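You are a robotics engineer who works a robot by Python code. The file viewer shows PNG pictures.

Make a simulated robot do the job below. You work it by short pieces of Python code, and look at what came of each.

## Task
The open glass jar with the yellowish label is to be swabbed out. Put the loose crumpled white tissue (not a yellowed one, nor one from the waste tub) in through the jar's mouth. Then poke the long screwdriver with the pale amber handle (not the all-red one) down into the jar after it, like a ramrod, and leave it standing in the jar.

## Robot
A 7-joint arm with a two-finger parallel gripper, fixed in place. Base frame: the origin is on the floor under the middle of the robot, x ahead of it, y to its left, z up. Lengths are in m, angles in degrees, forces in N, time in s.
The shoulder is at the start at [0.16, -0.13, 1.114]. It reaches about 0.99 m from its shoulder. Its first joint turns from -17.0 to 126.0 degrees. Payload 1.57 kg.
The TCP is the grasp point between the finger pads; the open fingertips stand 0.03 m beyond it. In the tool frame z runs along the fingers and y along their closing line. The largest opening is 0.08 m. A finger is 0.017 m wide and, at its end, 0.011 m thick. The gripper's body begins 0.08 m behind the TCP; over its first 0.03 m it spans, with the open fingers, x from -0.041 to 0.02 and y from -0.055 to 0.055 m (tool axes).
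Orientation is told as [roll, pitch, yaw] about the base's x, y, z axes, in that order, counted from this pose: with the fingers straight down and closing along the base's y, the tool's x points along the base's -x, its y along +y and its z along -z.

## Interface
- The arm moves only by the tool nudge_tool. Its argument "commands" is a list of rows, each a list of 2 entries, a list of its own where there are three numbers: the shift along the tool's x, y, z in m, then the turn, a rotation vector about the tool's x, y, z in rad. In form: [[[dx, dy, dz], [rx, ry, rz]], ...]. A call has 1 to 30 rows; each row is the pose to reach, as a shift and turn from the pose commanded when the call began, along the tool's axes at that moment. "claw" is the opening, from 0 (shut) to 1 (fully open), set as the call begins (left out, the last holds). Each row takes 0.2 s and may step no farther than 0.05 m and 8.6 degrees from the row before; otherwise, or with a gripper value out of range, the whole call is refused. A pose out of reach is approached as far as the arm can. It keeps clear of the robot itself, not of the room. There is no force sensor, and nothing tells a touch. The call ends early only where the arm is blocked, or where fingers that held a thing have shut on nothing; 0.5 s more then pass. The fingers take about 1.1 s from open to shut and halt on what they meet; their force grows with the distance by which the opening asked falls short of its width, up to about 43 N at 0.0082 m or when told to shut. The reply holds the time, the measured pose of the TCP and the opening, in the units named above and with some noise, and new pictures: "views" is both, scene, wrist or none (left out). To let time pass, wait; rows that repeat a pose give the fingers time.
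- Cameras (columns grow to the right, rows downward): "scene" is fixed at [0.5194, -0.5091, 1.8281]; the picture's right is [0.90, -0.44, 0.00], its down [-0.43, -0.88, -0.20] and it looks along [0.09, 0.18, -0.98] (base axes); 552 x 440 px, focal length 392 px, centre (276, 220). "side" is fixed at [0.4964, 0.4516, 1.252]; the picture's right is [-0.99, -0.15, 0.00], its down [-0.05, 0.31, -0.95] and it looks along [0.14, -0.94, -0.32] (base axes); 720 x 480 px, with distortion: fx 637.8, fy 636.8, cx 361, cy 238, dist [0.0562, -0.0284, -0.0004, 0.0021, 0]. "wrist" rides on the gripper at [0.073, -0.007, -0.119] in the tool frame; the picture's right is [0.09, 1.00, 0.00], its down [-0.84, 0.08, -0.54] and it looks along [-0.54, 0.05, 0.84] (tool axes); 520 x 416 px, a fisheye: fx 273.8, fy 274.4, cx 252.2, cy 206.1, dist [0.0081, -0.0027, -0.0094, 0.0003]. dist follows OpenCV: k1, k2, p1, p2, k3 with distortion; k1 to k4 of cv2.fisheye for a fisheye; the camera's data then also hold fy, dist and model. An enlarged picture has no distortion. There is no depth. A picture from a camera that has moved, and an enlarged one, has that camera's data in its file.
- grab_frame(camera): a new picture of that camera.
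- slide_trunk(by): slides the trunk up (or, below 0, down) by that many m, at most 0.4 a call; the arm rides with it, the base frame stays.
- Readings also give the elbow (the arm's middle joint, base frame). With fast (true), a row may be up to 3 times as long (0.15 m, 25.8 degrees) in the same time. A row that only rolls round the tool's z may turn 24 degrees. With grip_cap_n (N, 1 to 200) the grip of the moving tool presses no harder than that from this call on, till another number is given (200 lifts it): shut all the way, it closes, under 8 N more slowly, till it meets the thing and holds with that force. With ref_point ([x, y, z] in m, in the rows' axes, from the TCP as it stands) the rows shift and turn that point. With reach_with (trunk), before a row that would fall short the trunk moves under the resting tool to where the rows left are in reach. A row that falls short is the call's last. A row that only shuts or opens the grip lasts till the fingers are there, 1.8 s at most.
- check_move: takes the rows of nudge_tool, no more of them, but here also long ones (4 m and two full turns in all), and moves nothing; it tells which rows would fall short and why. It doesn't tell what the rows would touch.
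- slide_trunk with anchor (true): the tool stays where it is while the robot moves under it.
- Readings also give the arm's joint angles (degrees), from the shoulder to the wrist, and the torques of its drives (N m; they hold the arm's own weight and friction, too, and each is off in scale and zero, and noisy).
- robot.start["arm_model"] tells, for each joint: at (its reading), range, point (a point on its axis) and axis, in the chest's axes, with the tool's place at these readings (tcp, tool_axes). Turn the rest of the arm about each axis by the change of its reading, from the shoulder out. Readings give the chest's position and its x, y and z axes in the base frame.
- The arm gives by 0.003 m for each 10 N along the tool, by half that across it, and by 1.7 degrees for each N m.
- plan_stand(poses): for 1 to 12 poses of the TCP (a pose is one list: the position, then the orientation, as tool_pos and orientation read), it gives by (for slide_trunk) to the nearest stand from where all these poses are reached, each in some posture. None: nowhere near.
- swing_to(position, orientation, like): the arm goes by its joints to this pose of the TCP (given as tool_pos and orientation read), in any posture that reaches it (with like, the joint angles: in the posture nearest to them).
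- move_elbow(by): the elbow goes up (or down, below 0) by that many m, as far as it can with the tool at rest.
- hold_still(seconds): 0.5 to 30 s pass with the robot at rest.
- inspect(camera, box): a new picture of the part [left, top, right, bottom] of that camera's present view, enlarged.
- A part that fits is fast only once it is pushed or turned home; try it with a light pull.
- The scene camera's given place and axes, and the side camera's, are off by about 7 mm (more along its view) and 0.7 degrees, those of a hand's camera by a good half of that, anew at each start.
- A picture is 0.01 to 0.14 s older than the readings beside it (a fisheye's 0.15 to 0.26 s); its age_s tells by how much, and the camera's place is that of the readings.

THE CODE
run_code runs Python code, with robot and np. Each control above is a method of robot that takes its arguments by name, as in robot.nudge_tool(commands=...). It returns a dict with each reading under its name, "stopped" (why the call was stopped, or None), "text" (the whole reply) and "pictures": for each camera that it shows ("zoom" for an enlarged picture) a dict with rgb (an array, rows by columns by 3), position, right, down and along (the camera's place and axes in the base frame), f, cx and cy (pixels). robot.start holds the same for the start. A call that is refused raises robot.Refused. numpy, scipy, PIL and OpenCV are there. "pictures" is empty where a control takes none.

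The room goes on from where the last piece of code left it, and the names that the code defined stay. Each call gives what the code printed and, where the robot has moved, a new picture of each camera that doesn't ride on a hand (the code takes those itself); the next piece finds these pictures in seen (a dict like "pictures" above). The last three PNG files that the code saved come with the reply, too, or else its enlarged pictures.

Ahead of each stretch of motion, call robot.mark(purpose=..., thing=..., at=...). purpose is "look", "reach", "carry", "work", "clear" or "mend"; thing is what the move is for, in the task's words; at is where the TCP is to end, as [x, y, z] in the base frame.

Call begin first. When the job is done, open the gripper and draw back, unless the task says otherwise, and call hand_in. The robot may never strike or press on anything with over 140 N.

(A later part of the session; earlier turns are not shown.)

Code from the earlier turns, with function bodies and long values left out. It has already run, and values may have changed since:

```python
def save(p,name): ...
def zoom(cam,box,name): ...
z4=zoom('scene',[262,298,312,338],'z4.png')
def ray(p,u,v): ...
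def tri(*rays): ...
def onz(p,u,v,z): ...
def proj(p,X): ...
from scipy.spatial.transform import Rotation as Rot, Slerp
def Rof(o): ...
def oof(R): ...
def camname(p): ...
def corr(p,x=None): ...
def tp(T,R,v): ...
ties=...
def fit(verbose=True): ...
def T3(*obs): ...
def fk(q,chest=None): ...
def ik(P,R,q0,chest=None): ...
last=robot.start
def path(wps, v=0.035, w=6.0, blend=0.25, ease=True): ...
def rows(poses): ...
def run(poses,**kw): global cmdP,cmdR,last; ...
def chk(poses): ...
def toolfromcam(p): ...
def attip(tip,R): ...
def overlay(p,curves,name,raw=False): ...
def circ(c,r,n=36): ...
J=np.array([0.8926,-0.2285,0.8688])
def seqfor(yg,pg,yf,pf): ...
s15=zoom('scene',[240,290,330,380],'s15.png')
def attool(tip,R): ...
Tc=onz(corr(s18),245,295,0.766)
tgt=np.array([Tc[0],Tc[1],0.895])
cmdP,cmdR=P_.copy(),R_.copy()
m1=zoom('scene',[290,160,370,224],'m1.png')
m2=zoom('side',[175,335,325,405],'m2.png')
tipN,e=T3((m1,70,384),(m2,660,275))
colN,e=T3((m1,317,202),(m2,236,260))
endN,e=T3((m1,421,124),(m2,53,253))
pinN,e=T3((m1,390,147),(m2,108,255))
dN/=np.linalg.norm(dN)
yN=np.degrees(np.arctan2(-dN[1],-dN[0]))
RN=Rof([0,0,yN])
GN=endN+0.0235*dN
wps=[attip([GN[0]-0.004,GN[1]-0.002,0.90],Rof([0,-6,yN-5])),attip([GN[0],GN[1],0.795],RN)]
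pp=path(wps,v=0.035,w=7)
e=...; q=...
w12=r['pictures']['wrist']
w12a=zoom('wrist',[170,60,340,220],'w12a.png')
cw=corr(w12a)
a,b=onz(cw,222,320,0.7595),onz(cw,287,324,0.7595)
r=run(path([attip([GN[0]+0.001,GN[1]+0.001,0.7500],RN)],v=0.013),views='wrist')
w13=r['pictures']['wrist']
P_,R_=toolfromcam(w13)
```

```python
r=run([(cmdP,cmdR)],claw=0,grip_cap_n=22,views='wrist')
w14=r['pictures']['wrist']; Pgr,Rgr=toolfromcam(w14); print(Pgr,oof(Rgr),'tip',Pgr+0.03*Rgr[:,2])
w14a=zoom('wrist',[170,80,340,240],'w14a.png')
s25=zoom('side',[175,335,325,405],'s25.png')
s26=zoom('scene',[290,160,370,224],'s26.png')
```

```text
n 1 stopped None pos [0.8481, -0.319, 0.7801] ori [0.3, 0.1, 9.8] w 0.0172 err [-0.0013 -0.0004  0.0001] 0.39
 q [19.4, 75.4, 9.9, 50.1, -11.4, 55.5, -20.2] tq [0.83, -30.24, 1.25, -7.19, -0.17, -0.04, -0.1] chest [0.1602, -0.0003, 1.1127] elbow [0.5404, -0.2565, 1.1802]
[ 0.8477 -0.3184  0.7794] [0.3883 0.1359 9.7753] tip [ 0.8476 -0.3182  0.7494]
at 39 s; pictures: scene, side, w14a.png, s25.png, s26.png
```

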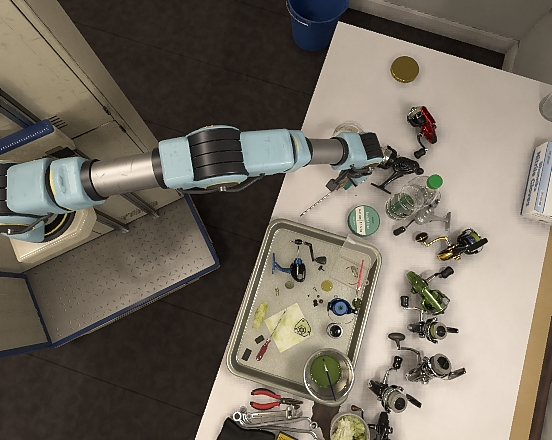

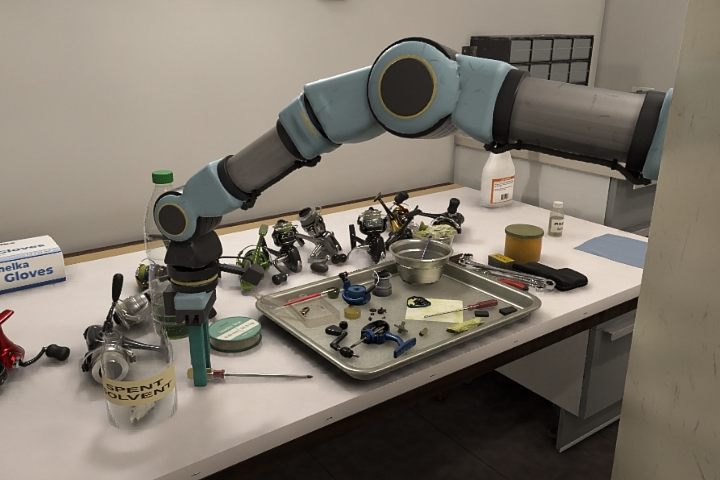

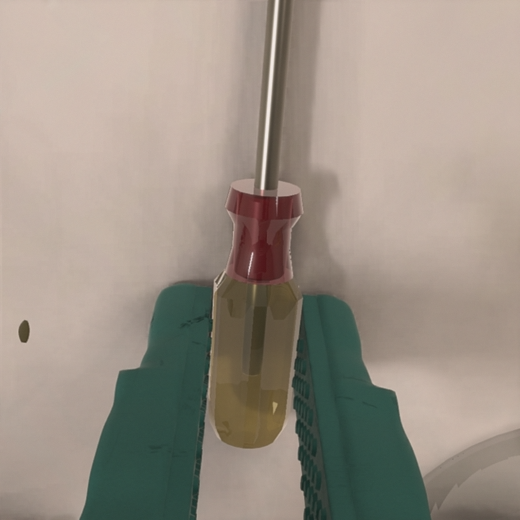

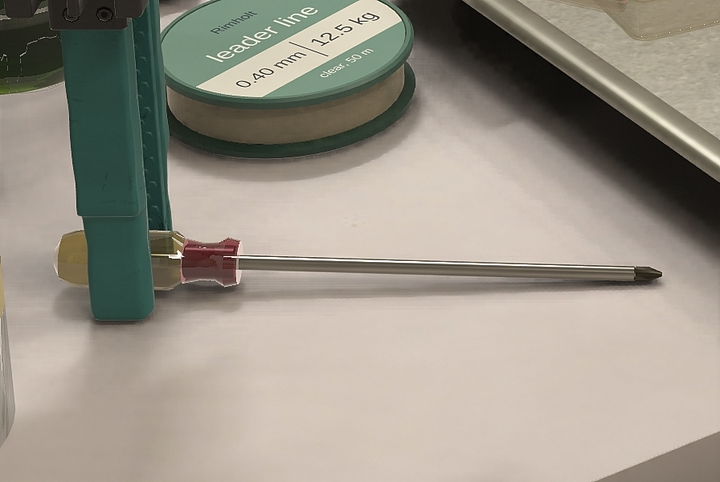

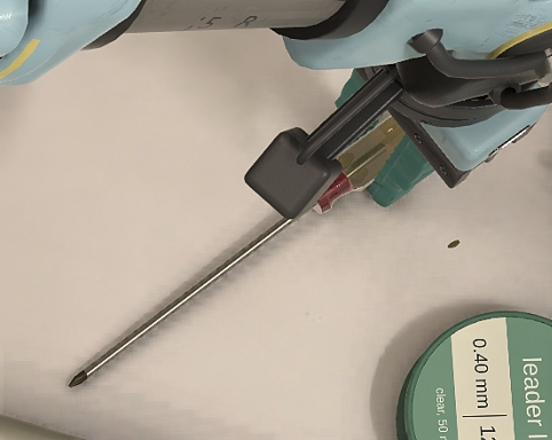

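```python
tip0,e=T3((s26,68,386),(s25,662,274)); tipT=Rgr.T@(tip0-Pgr); print(tip0,e,tipT)
endT=Rgr.T@(endN-Pgr); endT[1]=0; axT=(tipT-endT)/np.linalg.norm(tipT-endT); print(endT,axT)
pf=-(90-np.degrees(np.arctan2(axT[2],axT[0]))); Rf=Rof([0,pf,-10])
Rmid=Rof([0,-42,-7])
w1_=[attip([0.845,-0.319,0.785],Rof([0,-5,9])),attip([0.835,-0.305,0.935],Rmid)]
w2_=[attool([0.815,-0.262,0.90],Rof([0,-71,-10])),attool(tgt+[-0.006,-0.002,0.012],Rf),attool(tgt,Rf)]
q=np.array(last['joint angles'])
for P,R in path(w1_+w2_+[attool([Tc[0],Tc[1],0.757],Rf)],v=0.03,w=6):
    q,e=ik(P,R,q); print(P,P+R@tipT,q.round(0))
chk(w1_+w2_+[attool([Tc[0],Tc[1],0.757],Rf)])
pp=path(w1_,v=0.028,w=5.5)
robot.mark(purpose='carry',thing='long screwdriver with the pale amber handle',at=w2_[-1][0].tolist())
r=run(pp,views='wrist')
w15=r['pictures']['wrist']; P_,R_=toolfromcam(w15); print('tip',P_+R_@tipT)
w15a=zoom('wrist',[170,80,340,240],'w15a.png')
s27=zoom('side',[130,220,340,390],'s27.png'); print(proj(corr(s27),P_+R_@tipT))
```

```text
[ 0.6908 -0.3478  0.7515] [0.0004 0.0004] [ 0.1596 -0.0025  0.0282]
[-0.024   0.      0.0186] [ 0.9985 -0.0138  0.0523]
[ 0.8475 -0.3188  0.7896] [ 0.6914 -0.3482  0.7575] [ 20.  73.  10.  53. -11.  53. -20.]
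[ 0.844  -0.3187  0.8072] [ 0.6893 -0.3457  0.767 ] [ 21.  69.  11.  60. -11.  48. -19.]
[ 0.8394 -0.3174  0.8309] [ 0.688  -0.3395  0.7775] [ 22.  64.  11.  68. -10.  40. -18.]
[ 0.8353 -0.315   0.8518] [ 0.6888 -0.3313  0.7844] [ 23.  59.  11.  76.  -9.  32. -16.]
[ 0.8314 -0.3126  0.8725] [ 0.6913 -0.3231  0.7916] [ 24.  55.  12.  83.  -8.  24. -15.]
[ 0.8274 -0.3101  0.8932] [ 0.6953 -0.3152  0.7995] [ 25.  51.  12.  89.  -7.  16. -13.]
[ 0.8234 -0.3077  0.9139] [ 0.7006 -0.3076  0.8082] [ 25.  47.  12.  94.  -6.   9. -12.]
[ 0.8194 -0.3052  0.9347] [ 0.7072 -0.3003  0.8178] [ 26.  44.  12.  99.  -5.   2. -11.]
[ 0.8176 -0.3015  0.9554] [ 0.7174 -0.2935  0.8283] [ 26.  42.  12. 104.  -4.  -5. -10.]
[ 0.8198 -0.2954  0.976 ] [ 0.7327 -0.2868  0.8396] [ 26.  40.  13. 107.  -3. -12.  -9.]
[ 0.8247 -0.2878  0.9966] [ 0.7518 -0.2803  0.8521] [ 25.  38.  13. 109.  -2. -19.  -9.]
[ 0.8298 -0.28    1.0172] [ 0.7718 -0.2741  0.866 ] [ 24.  37.  13. 111.  -0. -26.  -9.]
[ 0.8349 -0.2723  1.0378] [ 0.7924 -0.2682  0.8815] [ 23.  36.  13. 113.   1. -33.  -9.]
[ 0.8411 -0.2634  1.054 ] [ 0.8145 -0.2615  0.8941] [ 22.  37.  13. 114.   2. -40.  -9.]
[ 0.8493 -0.2526  1.0625] [ 0.8388 -0.2533  0.9007] [ 21.  38.  13. 114.   2. -48. -10.]
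[ 0.8589 -0.2405  1.0648] [ 0.8644 -0.2441  0.9029] [ 19.  41.  13. 113.   3. -56. -10.]
[ 0.8676 -0.2319  1.0567] [ 0.8834 -0.2372  0.8955] [ 18.  44.  13. 112.   3. -61. -11.]
[ 0.8722 -0.2285  1.0346] [ 0.8913 -0.2345  0.8738] [ 17.  48.  13. 110.   2. -65. -11.]
[ 0.8727 -0.2284  1.0055] [ 0.8918 -0.2343  0.8447] [ 17.  51.  13. 109.   2. -67. -11.]
[ 0.8727 -0.2284  0.9763] [ 0.8918 -0.2343  0.8155] [ 17.  55.  12. 108.   1. -70. -11.]
[ 0.8727 -0.2284  0.9471] [ 0.8918 -0.2343  0.7862] [ 16.  59.  12. 106.   0. -72. -10.]
[ 0.8727 -0.2284  0.9276] [ 0.8918 -0.2343  0.7667] [ 16.  62.  12. 105.   0. -73. -10.]
[ 0.8727 -0.2284  0.9178] [ 0.8918 -0.2343  0.757 ] [ 16.  63.  12. 105.  -0. -74. -10.]
every row is in reach
n 11 stopped None pos [0.8127, -0.3031, 0.9574] ori [0.2, -41.8, -7.0] w 0.0172 err [-0.0024 -0.0005  0.0001] 0.28
 q [26.8, 40.9, 12.9, 104.6, -3.7, -5.9, -9.2] tq [0.05, -23.07, 1.8, -6.57, -0.13, -0.78, -0.1] chest [0.1601, -0.0003, 1.1127] elbow [0.4241, -0.2568, 1.3931]
tip [ 0.7155 -0.2934  0.8292]
[[501.6774 357.6922]]
at 41 s; pictures: scene, side, w15a.png, s27.png
```

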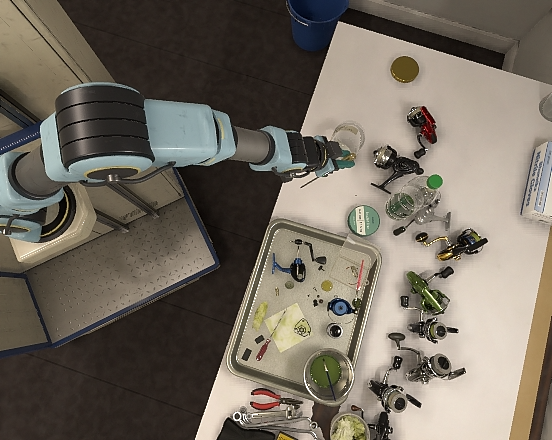

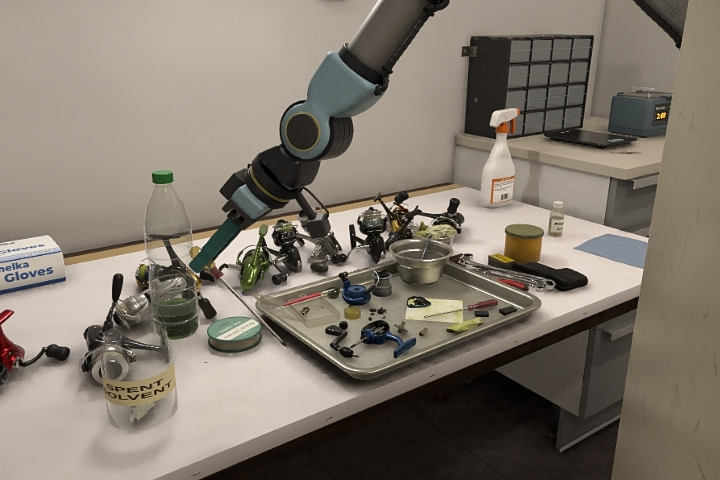

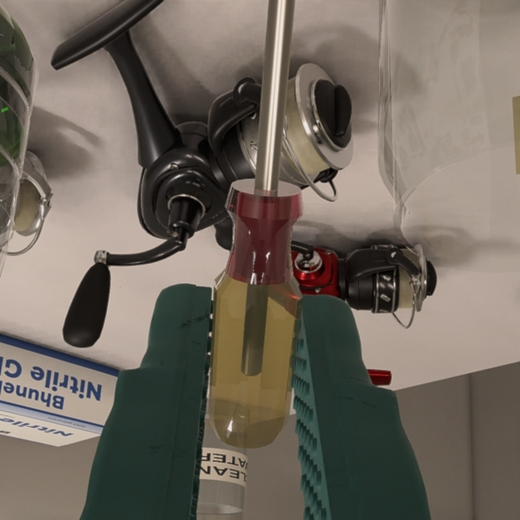

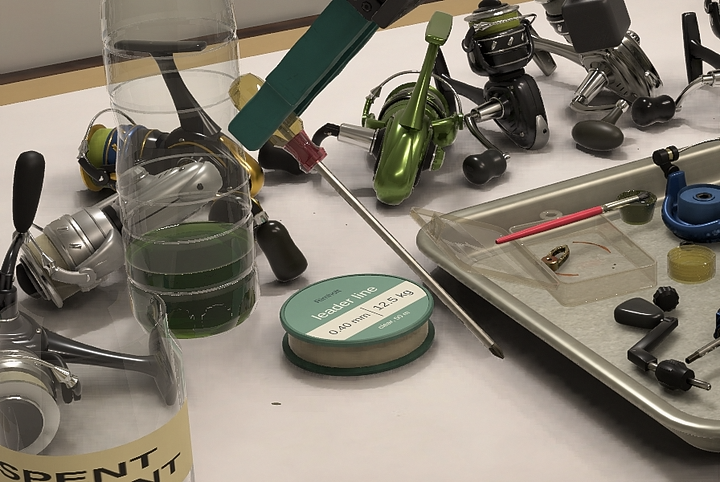

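```python
r=run(path(w2_,v=0.028,w=5.5),views='wrist')
w16=r['pictures']['wrist']; P_,R_=toolfromcam(w16); print('tip',P_+R_@tipT)
w16a=zoom('wrist',[170,80,340,240],'w16a.png')
s28=zoom('side',[40,270,240,440],'s28.png'); print(proj(corr(s28),P_+R_@tipT))
s29=zoom('scene',[315,95,395,170],'s29.png'); print(proj(corr(s29),P_+R_@tipT))
```

```text
n 11 stopped None pos [0.8723, -0.2308, 1.0528] ori [-0.2, -86.9, -10.1] w 0.0172 err [-0.0004 -0.0024 -0.003 ] 0.32
 q [17.1, 45.1, 12.9, 111.0, 3.1, -62.8, -10.4] tq [-0.23, -23.62, 1.53, -6.36, -0.15, -1.0, -0.11] chest [0.1601, -0.0002, 1.1128] elbow [0.4622, -0.212, 1.3713]
tip [ 0.8916 -0.2372  0.8927]
[[350.1597 120.782 ]]
[[267.6107 223.2672]]
at 44 s; pictures: scene, side, w16a.png, s28.png, s29.png
```

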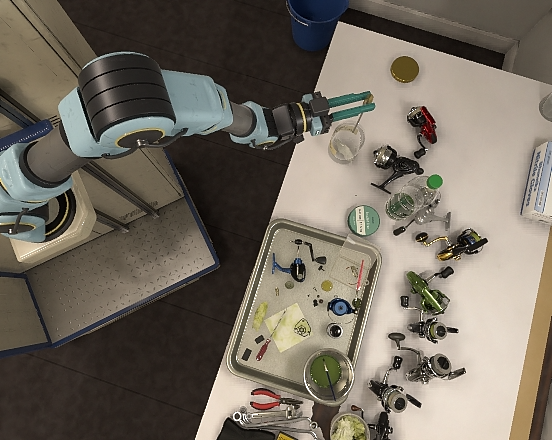

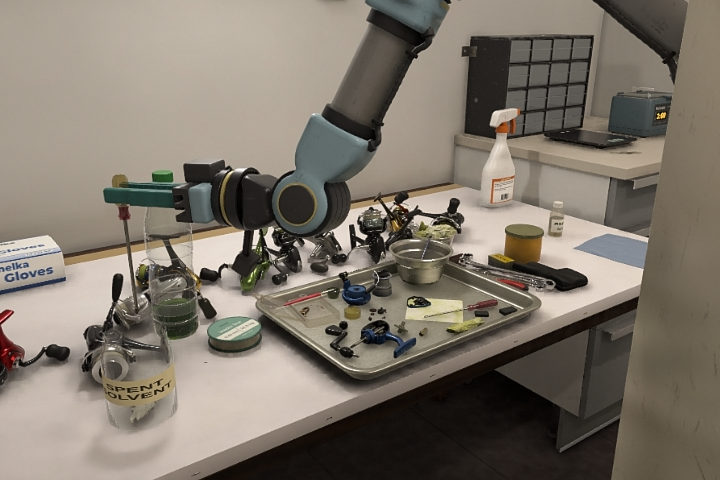

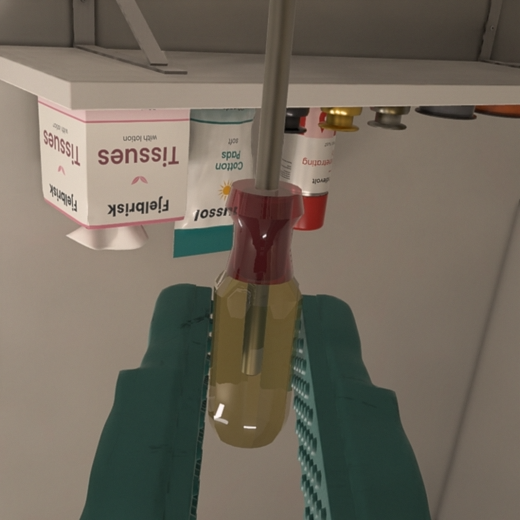

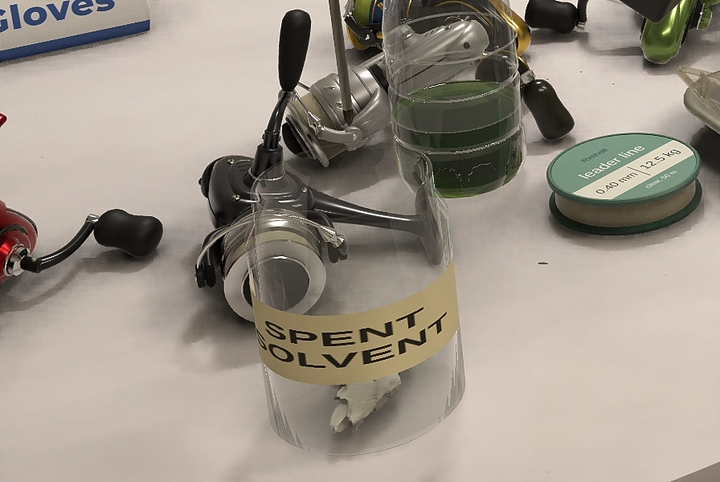

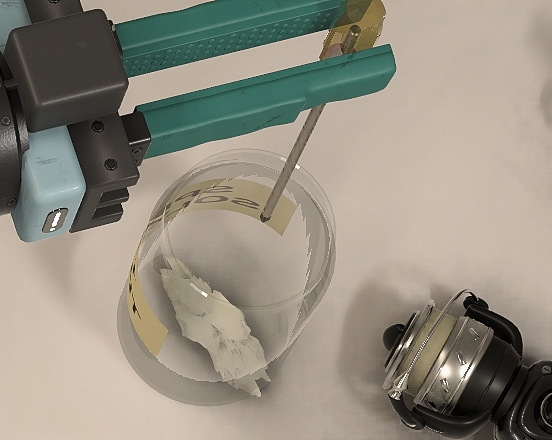

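```python
t2,e=T3((s29,263,221),(s28,349,125)); print(t2,e,R_.T@(t2-P_))
tq=np.array([Tc[0]+0.0005,Tc[1]+0.002,0.761])
robot.mark(purpose='work',thing='long screwdriver with the pale amber handle, down into the jar after the tissue',at=attool(tq,Rf)[0].tolist())
zs=[0.887,0.870,0.848,0.825,0.803,0.786,0.774,0.767,0.763,0.761]
r=run([attool([tq[0],tq[1],z],Rf) for z in zs],views='wrist')
w17=r['pictures']['wrist']; P_,R_=toolfromcam(w17); print('tip',P_+R_@tipT)
w17a=zoom('wrist',[170,80,340,240],'w17a.png')
s30=zoom('side',[60,275,240,440],'s30.png'); print(proj(corr(s30),P_+R_@tipT))
s31=zoom('scene',[318,108,384,168],'s31.png'); print(proj(corr(s31),P_+R_@tipT))
```

```text
[ 0.8909 -0.235   0.8917] [0.0002 0.0002] [ 0.1607 -0.0005  0.0272]
n 10 stopped None pos [0.8717, -0.2287, 0.9233] ori [-0.7, -87.0, -9.4] w 0.0172 err [-0.0015 -0.0023  0.0015] 0.11
 q [15.8, 61.9, 11.2, 105.4, 0.3, -73.9, -10.0] tq [0.19, -24.71, 1.68, -3.92, -0.25, -0.87, 0.01] chest [0.1601, -0.0002, 1.1128] elbow [0.5208, -0.223, 1.2691]
tip [ 0.8908 -0.2337  0.7612]
[[350.8041 374.3796]]
[[220.4195 313.7791]]
at 46 s; pictures: scene, side, w17a.png, s30.png, s31.png
```

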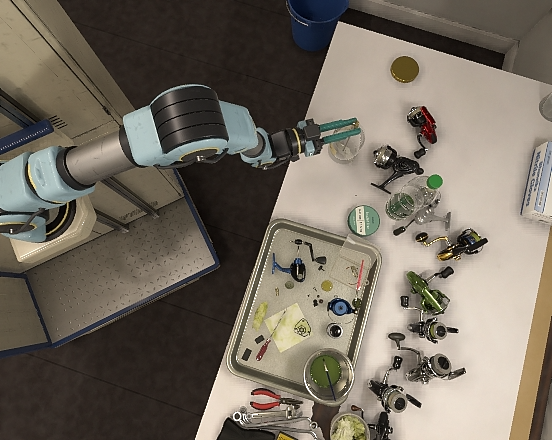

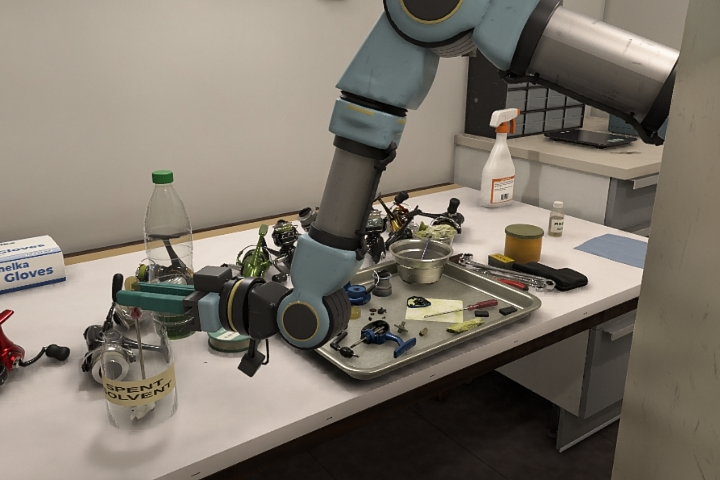

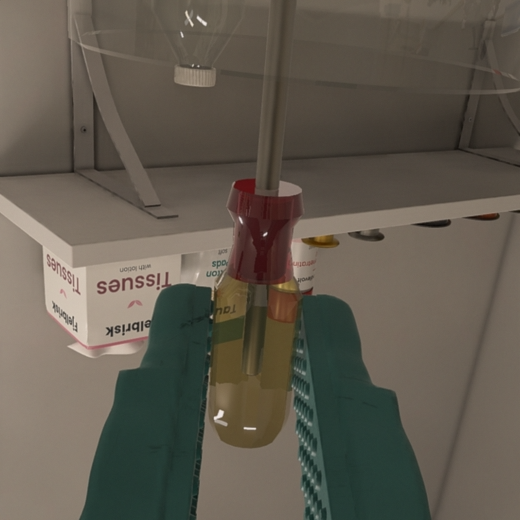

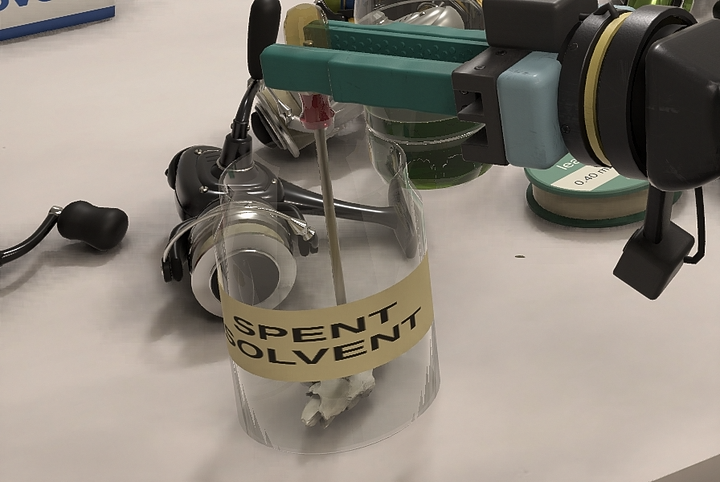

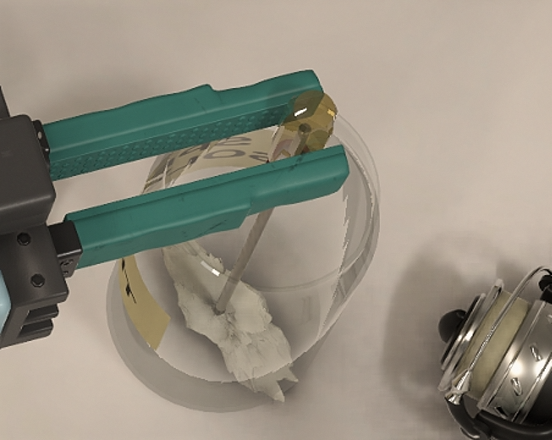

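```python
Rl=Rof([0,pf+16.3,-10]); Rl=Rot.from_rotvec(-np.radians(-16.3)*Rf[:,1]).as_matrix()@Rf
print(oof(Rl),Rl@axT)
tl=np.array([tq[0],tq[1],0.7600])
assert (Rl@axT)[0]<0
robot.mark(purpose='carry',thing='long screwdriver with the pale amber handle, to stand in the jar',at=attool(tl,Rl)[0].tolist())
sl=Slerp([0,1],Rot.from_matrix([Rf,Rl]))
r=run([attool(tq+(tl-tq)*s,sl(s).as_matrix()) for s in (0.08,0.24,0.45,0.66,0.83,0.94,1)],views='wrist')
w18=r['pictures']['wrist']; P_,R_=toolfromcam(w18); tt=P_+R_@tipT; aa=R_@axT; print('tip',tt,'at rim',tt+aa*(J[2]-tt[2])/aa[2]-J)
w18a=zoom('wrist',[150,20,360,240],'w18a.png')
s32=zoom('side',[60,275,240,440],'s32.png')
s33=zoom('scene',[318,108,384,168],'s33.png')
```

```text
[ -0.     -70.7041 -10.    ] [-0.2788  0.0352 -0.9597]
n 7 stopped None pos [0.917, -0.2357, 0.9197] ori [-0.1, -70.7, -10.3] w 0.0172 err [-0.0014 -0.0014 -0.0002] 0.4
 q [15.1, 57.9, 11.2, 96.7, 5.9, -45.4, -12.7] tq [-0.16, -25.34, 1.83, -5.03, -0.04, -0.56, -0.08] chest [0.1601, -0.0002, 1.1128] elbow [0.5095, -0.2176, 1.295]
tip [ 0.8914 -0.2337  0.7579] at rim [ 0.0311 -0.0095  0.    ]
at 48 s; pictures: scene, side, w18a.png, s32.png, s33.png
```

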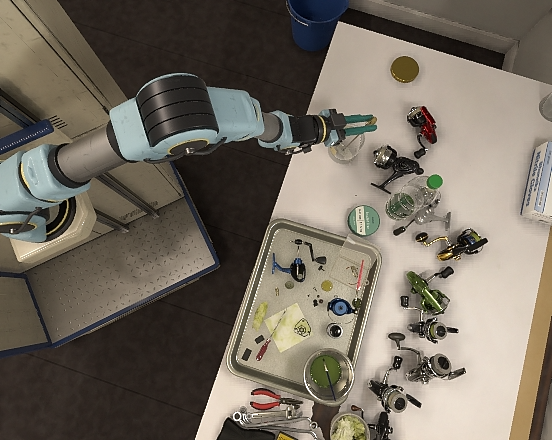

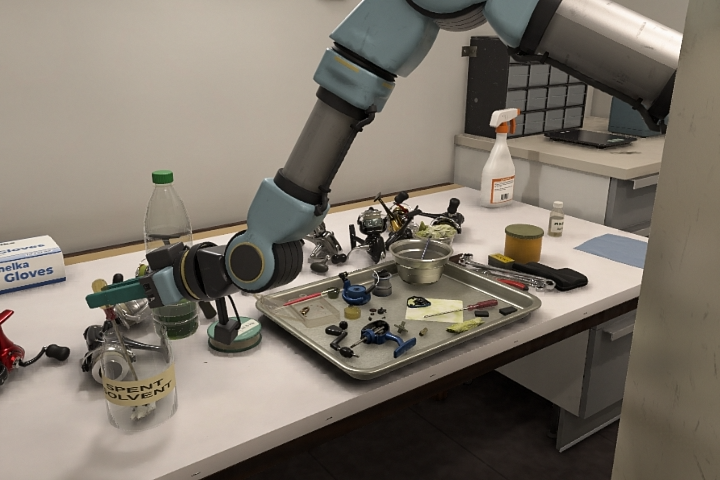

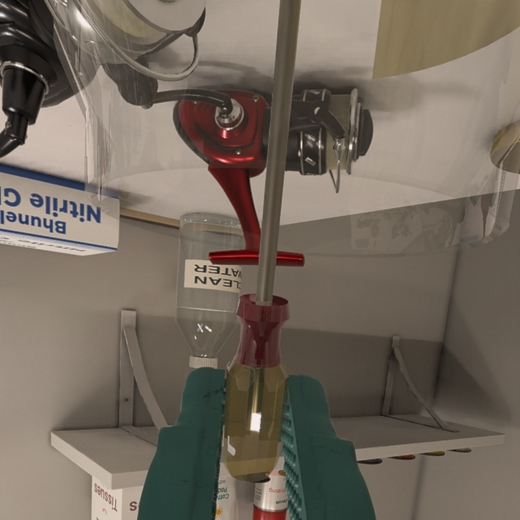

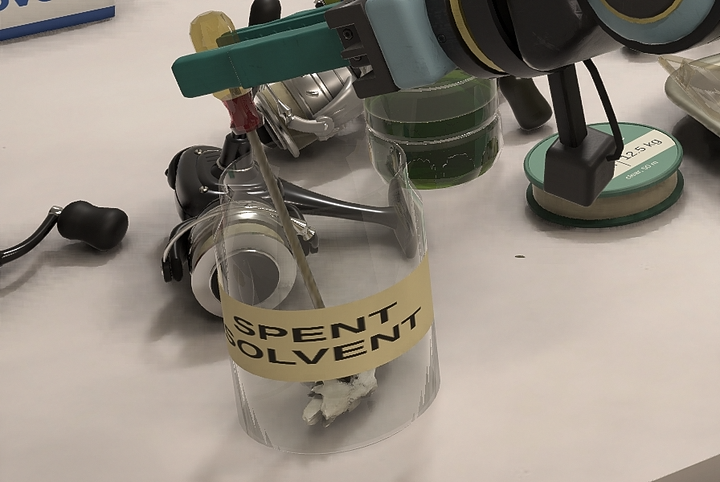

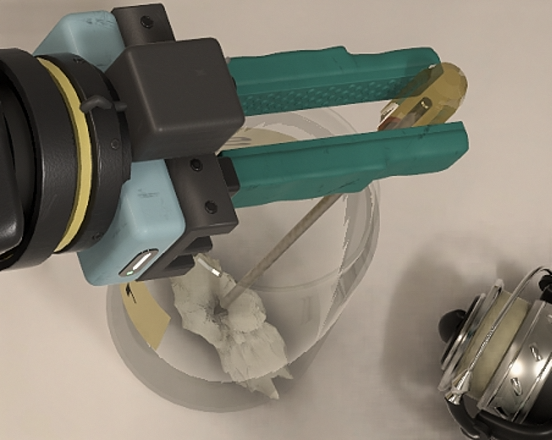

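```python
Pout=cmdP-0.13*cmdR[:,2]+[0,0,0.04]
robot.mark(purpose='clear',thing='long screwdriver with the pale amber handle',at=Pout.tolist())
r=run([(cmdP,cmdR)],claw=0.75,views='wrist')
s34=zoom('side',[60,275,240,440],'s34.png')
s35=zoom('scene',[318,108,384,168],'s35.png')
```

```text
n 1 stopped None pos [0.9168, -0.2346, 0.9182] ori [-0.1, -70.5, -10.1] w 0.0604 err [-0.0016 -0.0003 -0.0017] 0.28
 q [15.0, 57.9, 11.2, 96.8, 6.0, -45.3, -12.8] tq [0.35, -26.54, 1.42, -6.05, -0.26, -0.93, -0.05] chest [0.1601, -0.0002, 1.1127] elbow [0.5104, -0.2174, 1.2957]
at 49 s; pictures: scene, side, s34.png, s35.png
```

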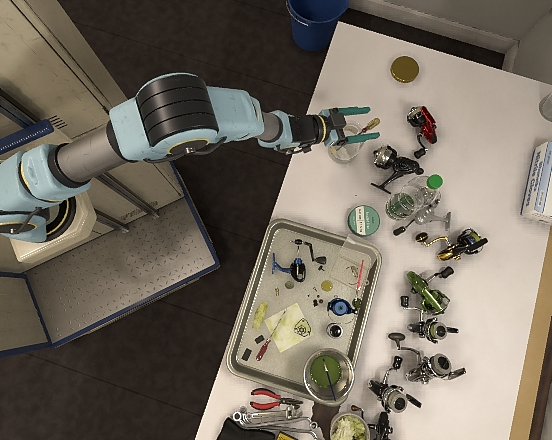

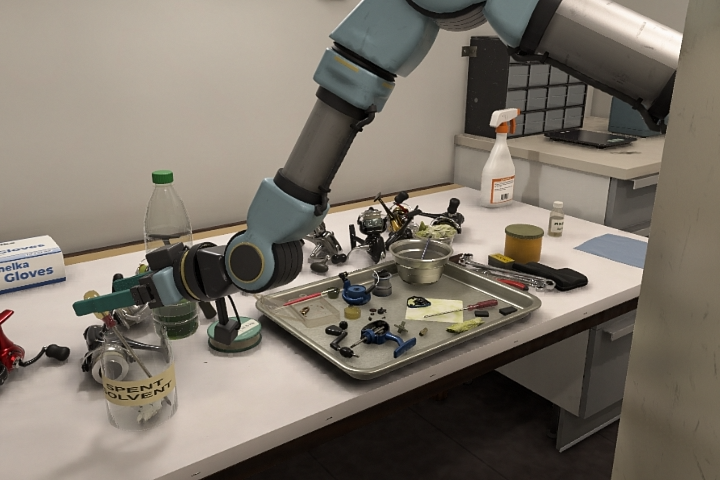

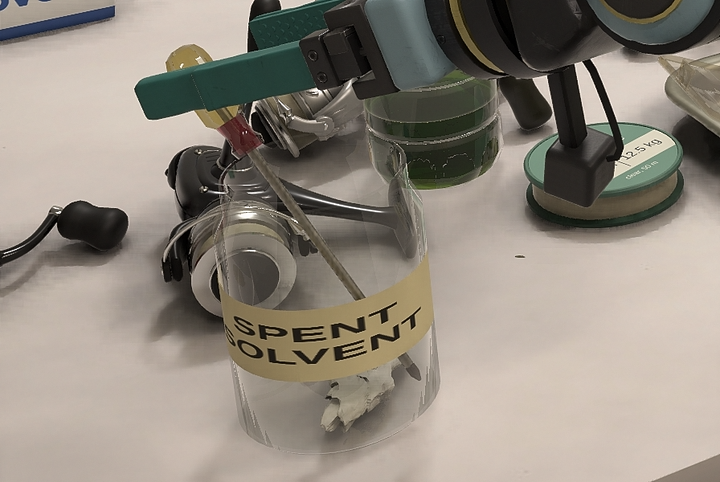

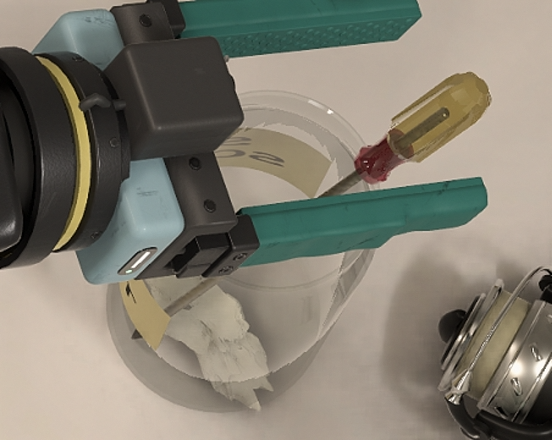

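```python
a,e1=T3((s35,131,338),(s34,420,380)); b,e2=T3((s35,478,88),(s34,178,50)); print(a,e1,b,e2,np.linalg.norm(b-a),np.degrees(np.arccos((b-a)[2]/np.linalg.norm(b-a))))
r=run(path([(Pout,cmdR)],v=0.03),claw=1.0,views='wrist')
s36=zoom('side',[60,275,240,440],'s36.png')
s37=zoom('scene',[318,108,384,168],'s37.png')
s38=zoom('scene',[220,210,390,410],'s38.png')
```

```text
[ 0.8535 -0.2279  0.7657] [0.0007 0.0007] [ 0.957  -0.2405  0.9147] [0.0005 0.0005] 0.18182038372049433 34.96924119776447
n 7 stopped None pos [0.7955, -0.2139, 1.0044] ori [0.0, -70.5, -10.1] w 0.08 err [-0.0021 -0.0009  0.0015] 0.23
 q [16.7, 38.9, 12.6, 123.4, 7.3, -52.9, -10.8] tq [-0.21, -20.02, 1.54, -5.62, -0.17, -0.88, -0.06] chest [0.16, -0.0001, 1.1128] elbow [0.4342, -0.2038, 1.4027]
at 51 s; pictures: scene, side, s36.png, s37.png, s38.png
```

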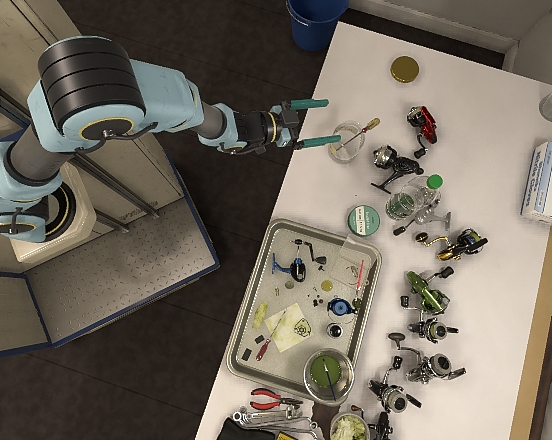

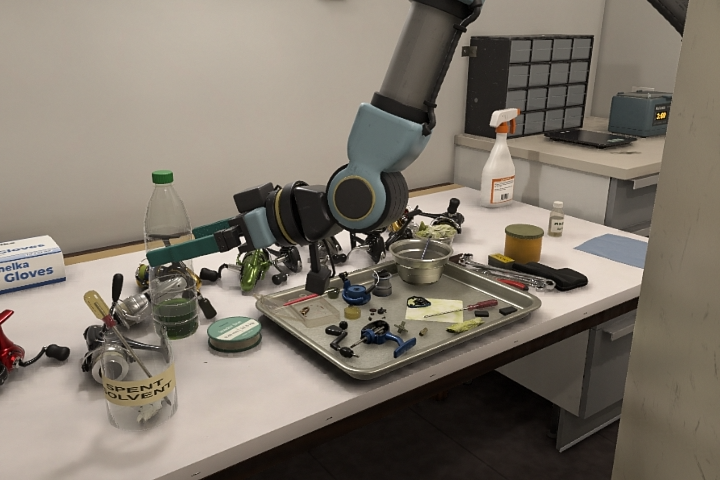

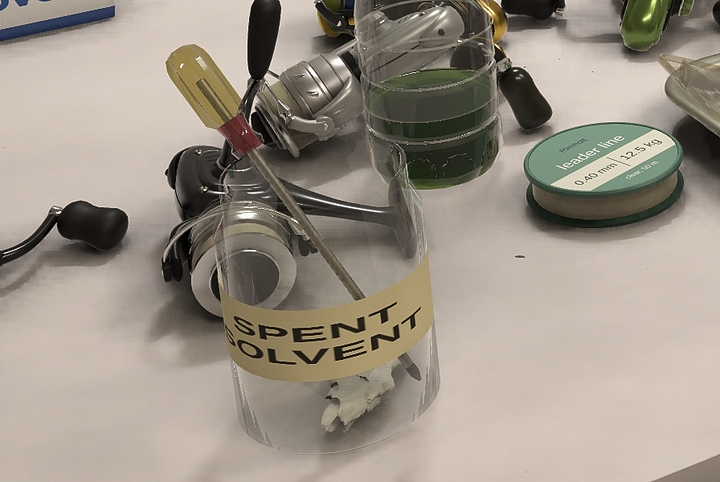

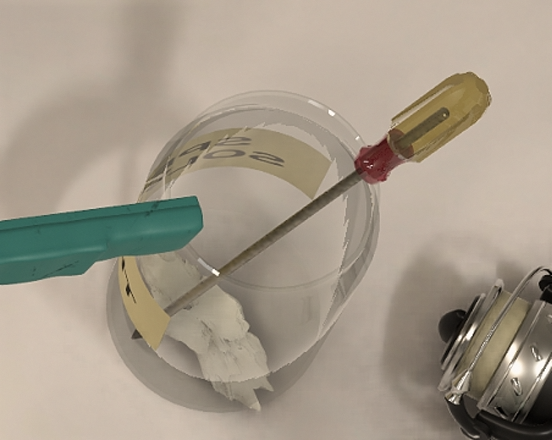

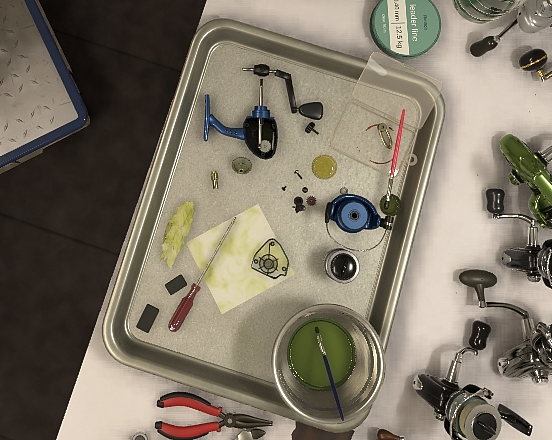

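Request:
hand_in()

```text
Handed in.
```

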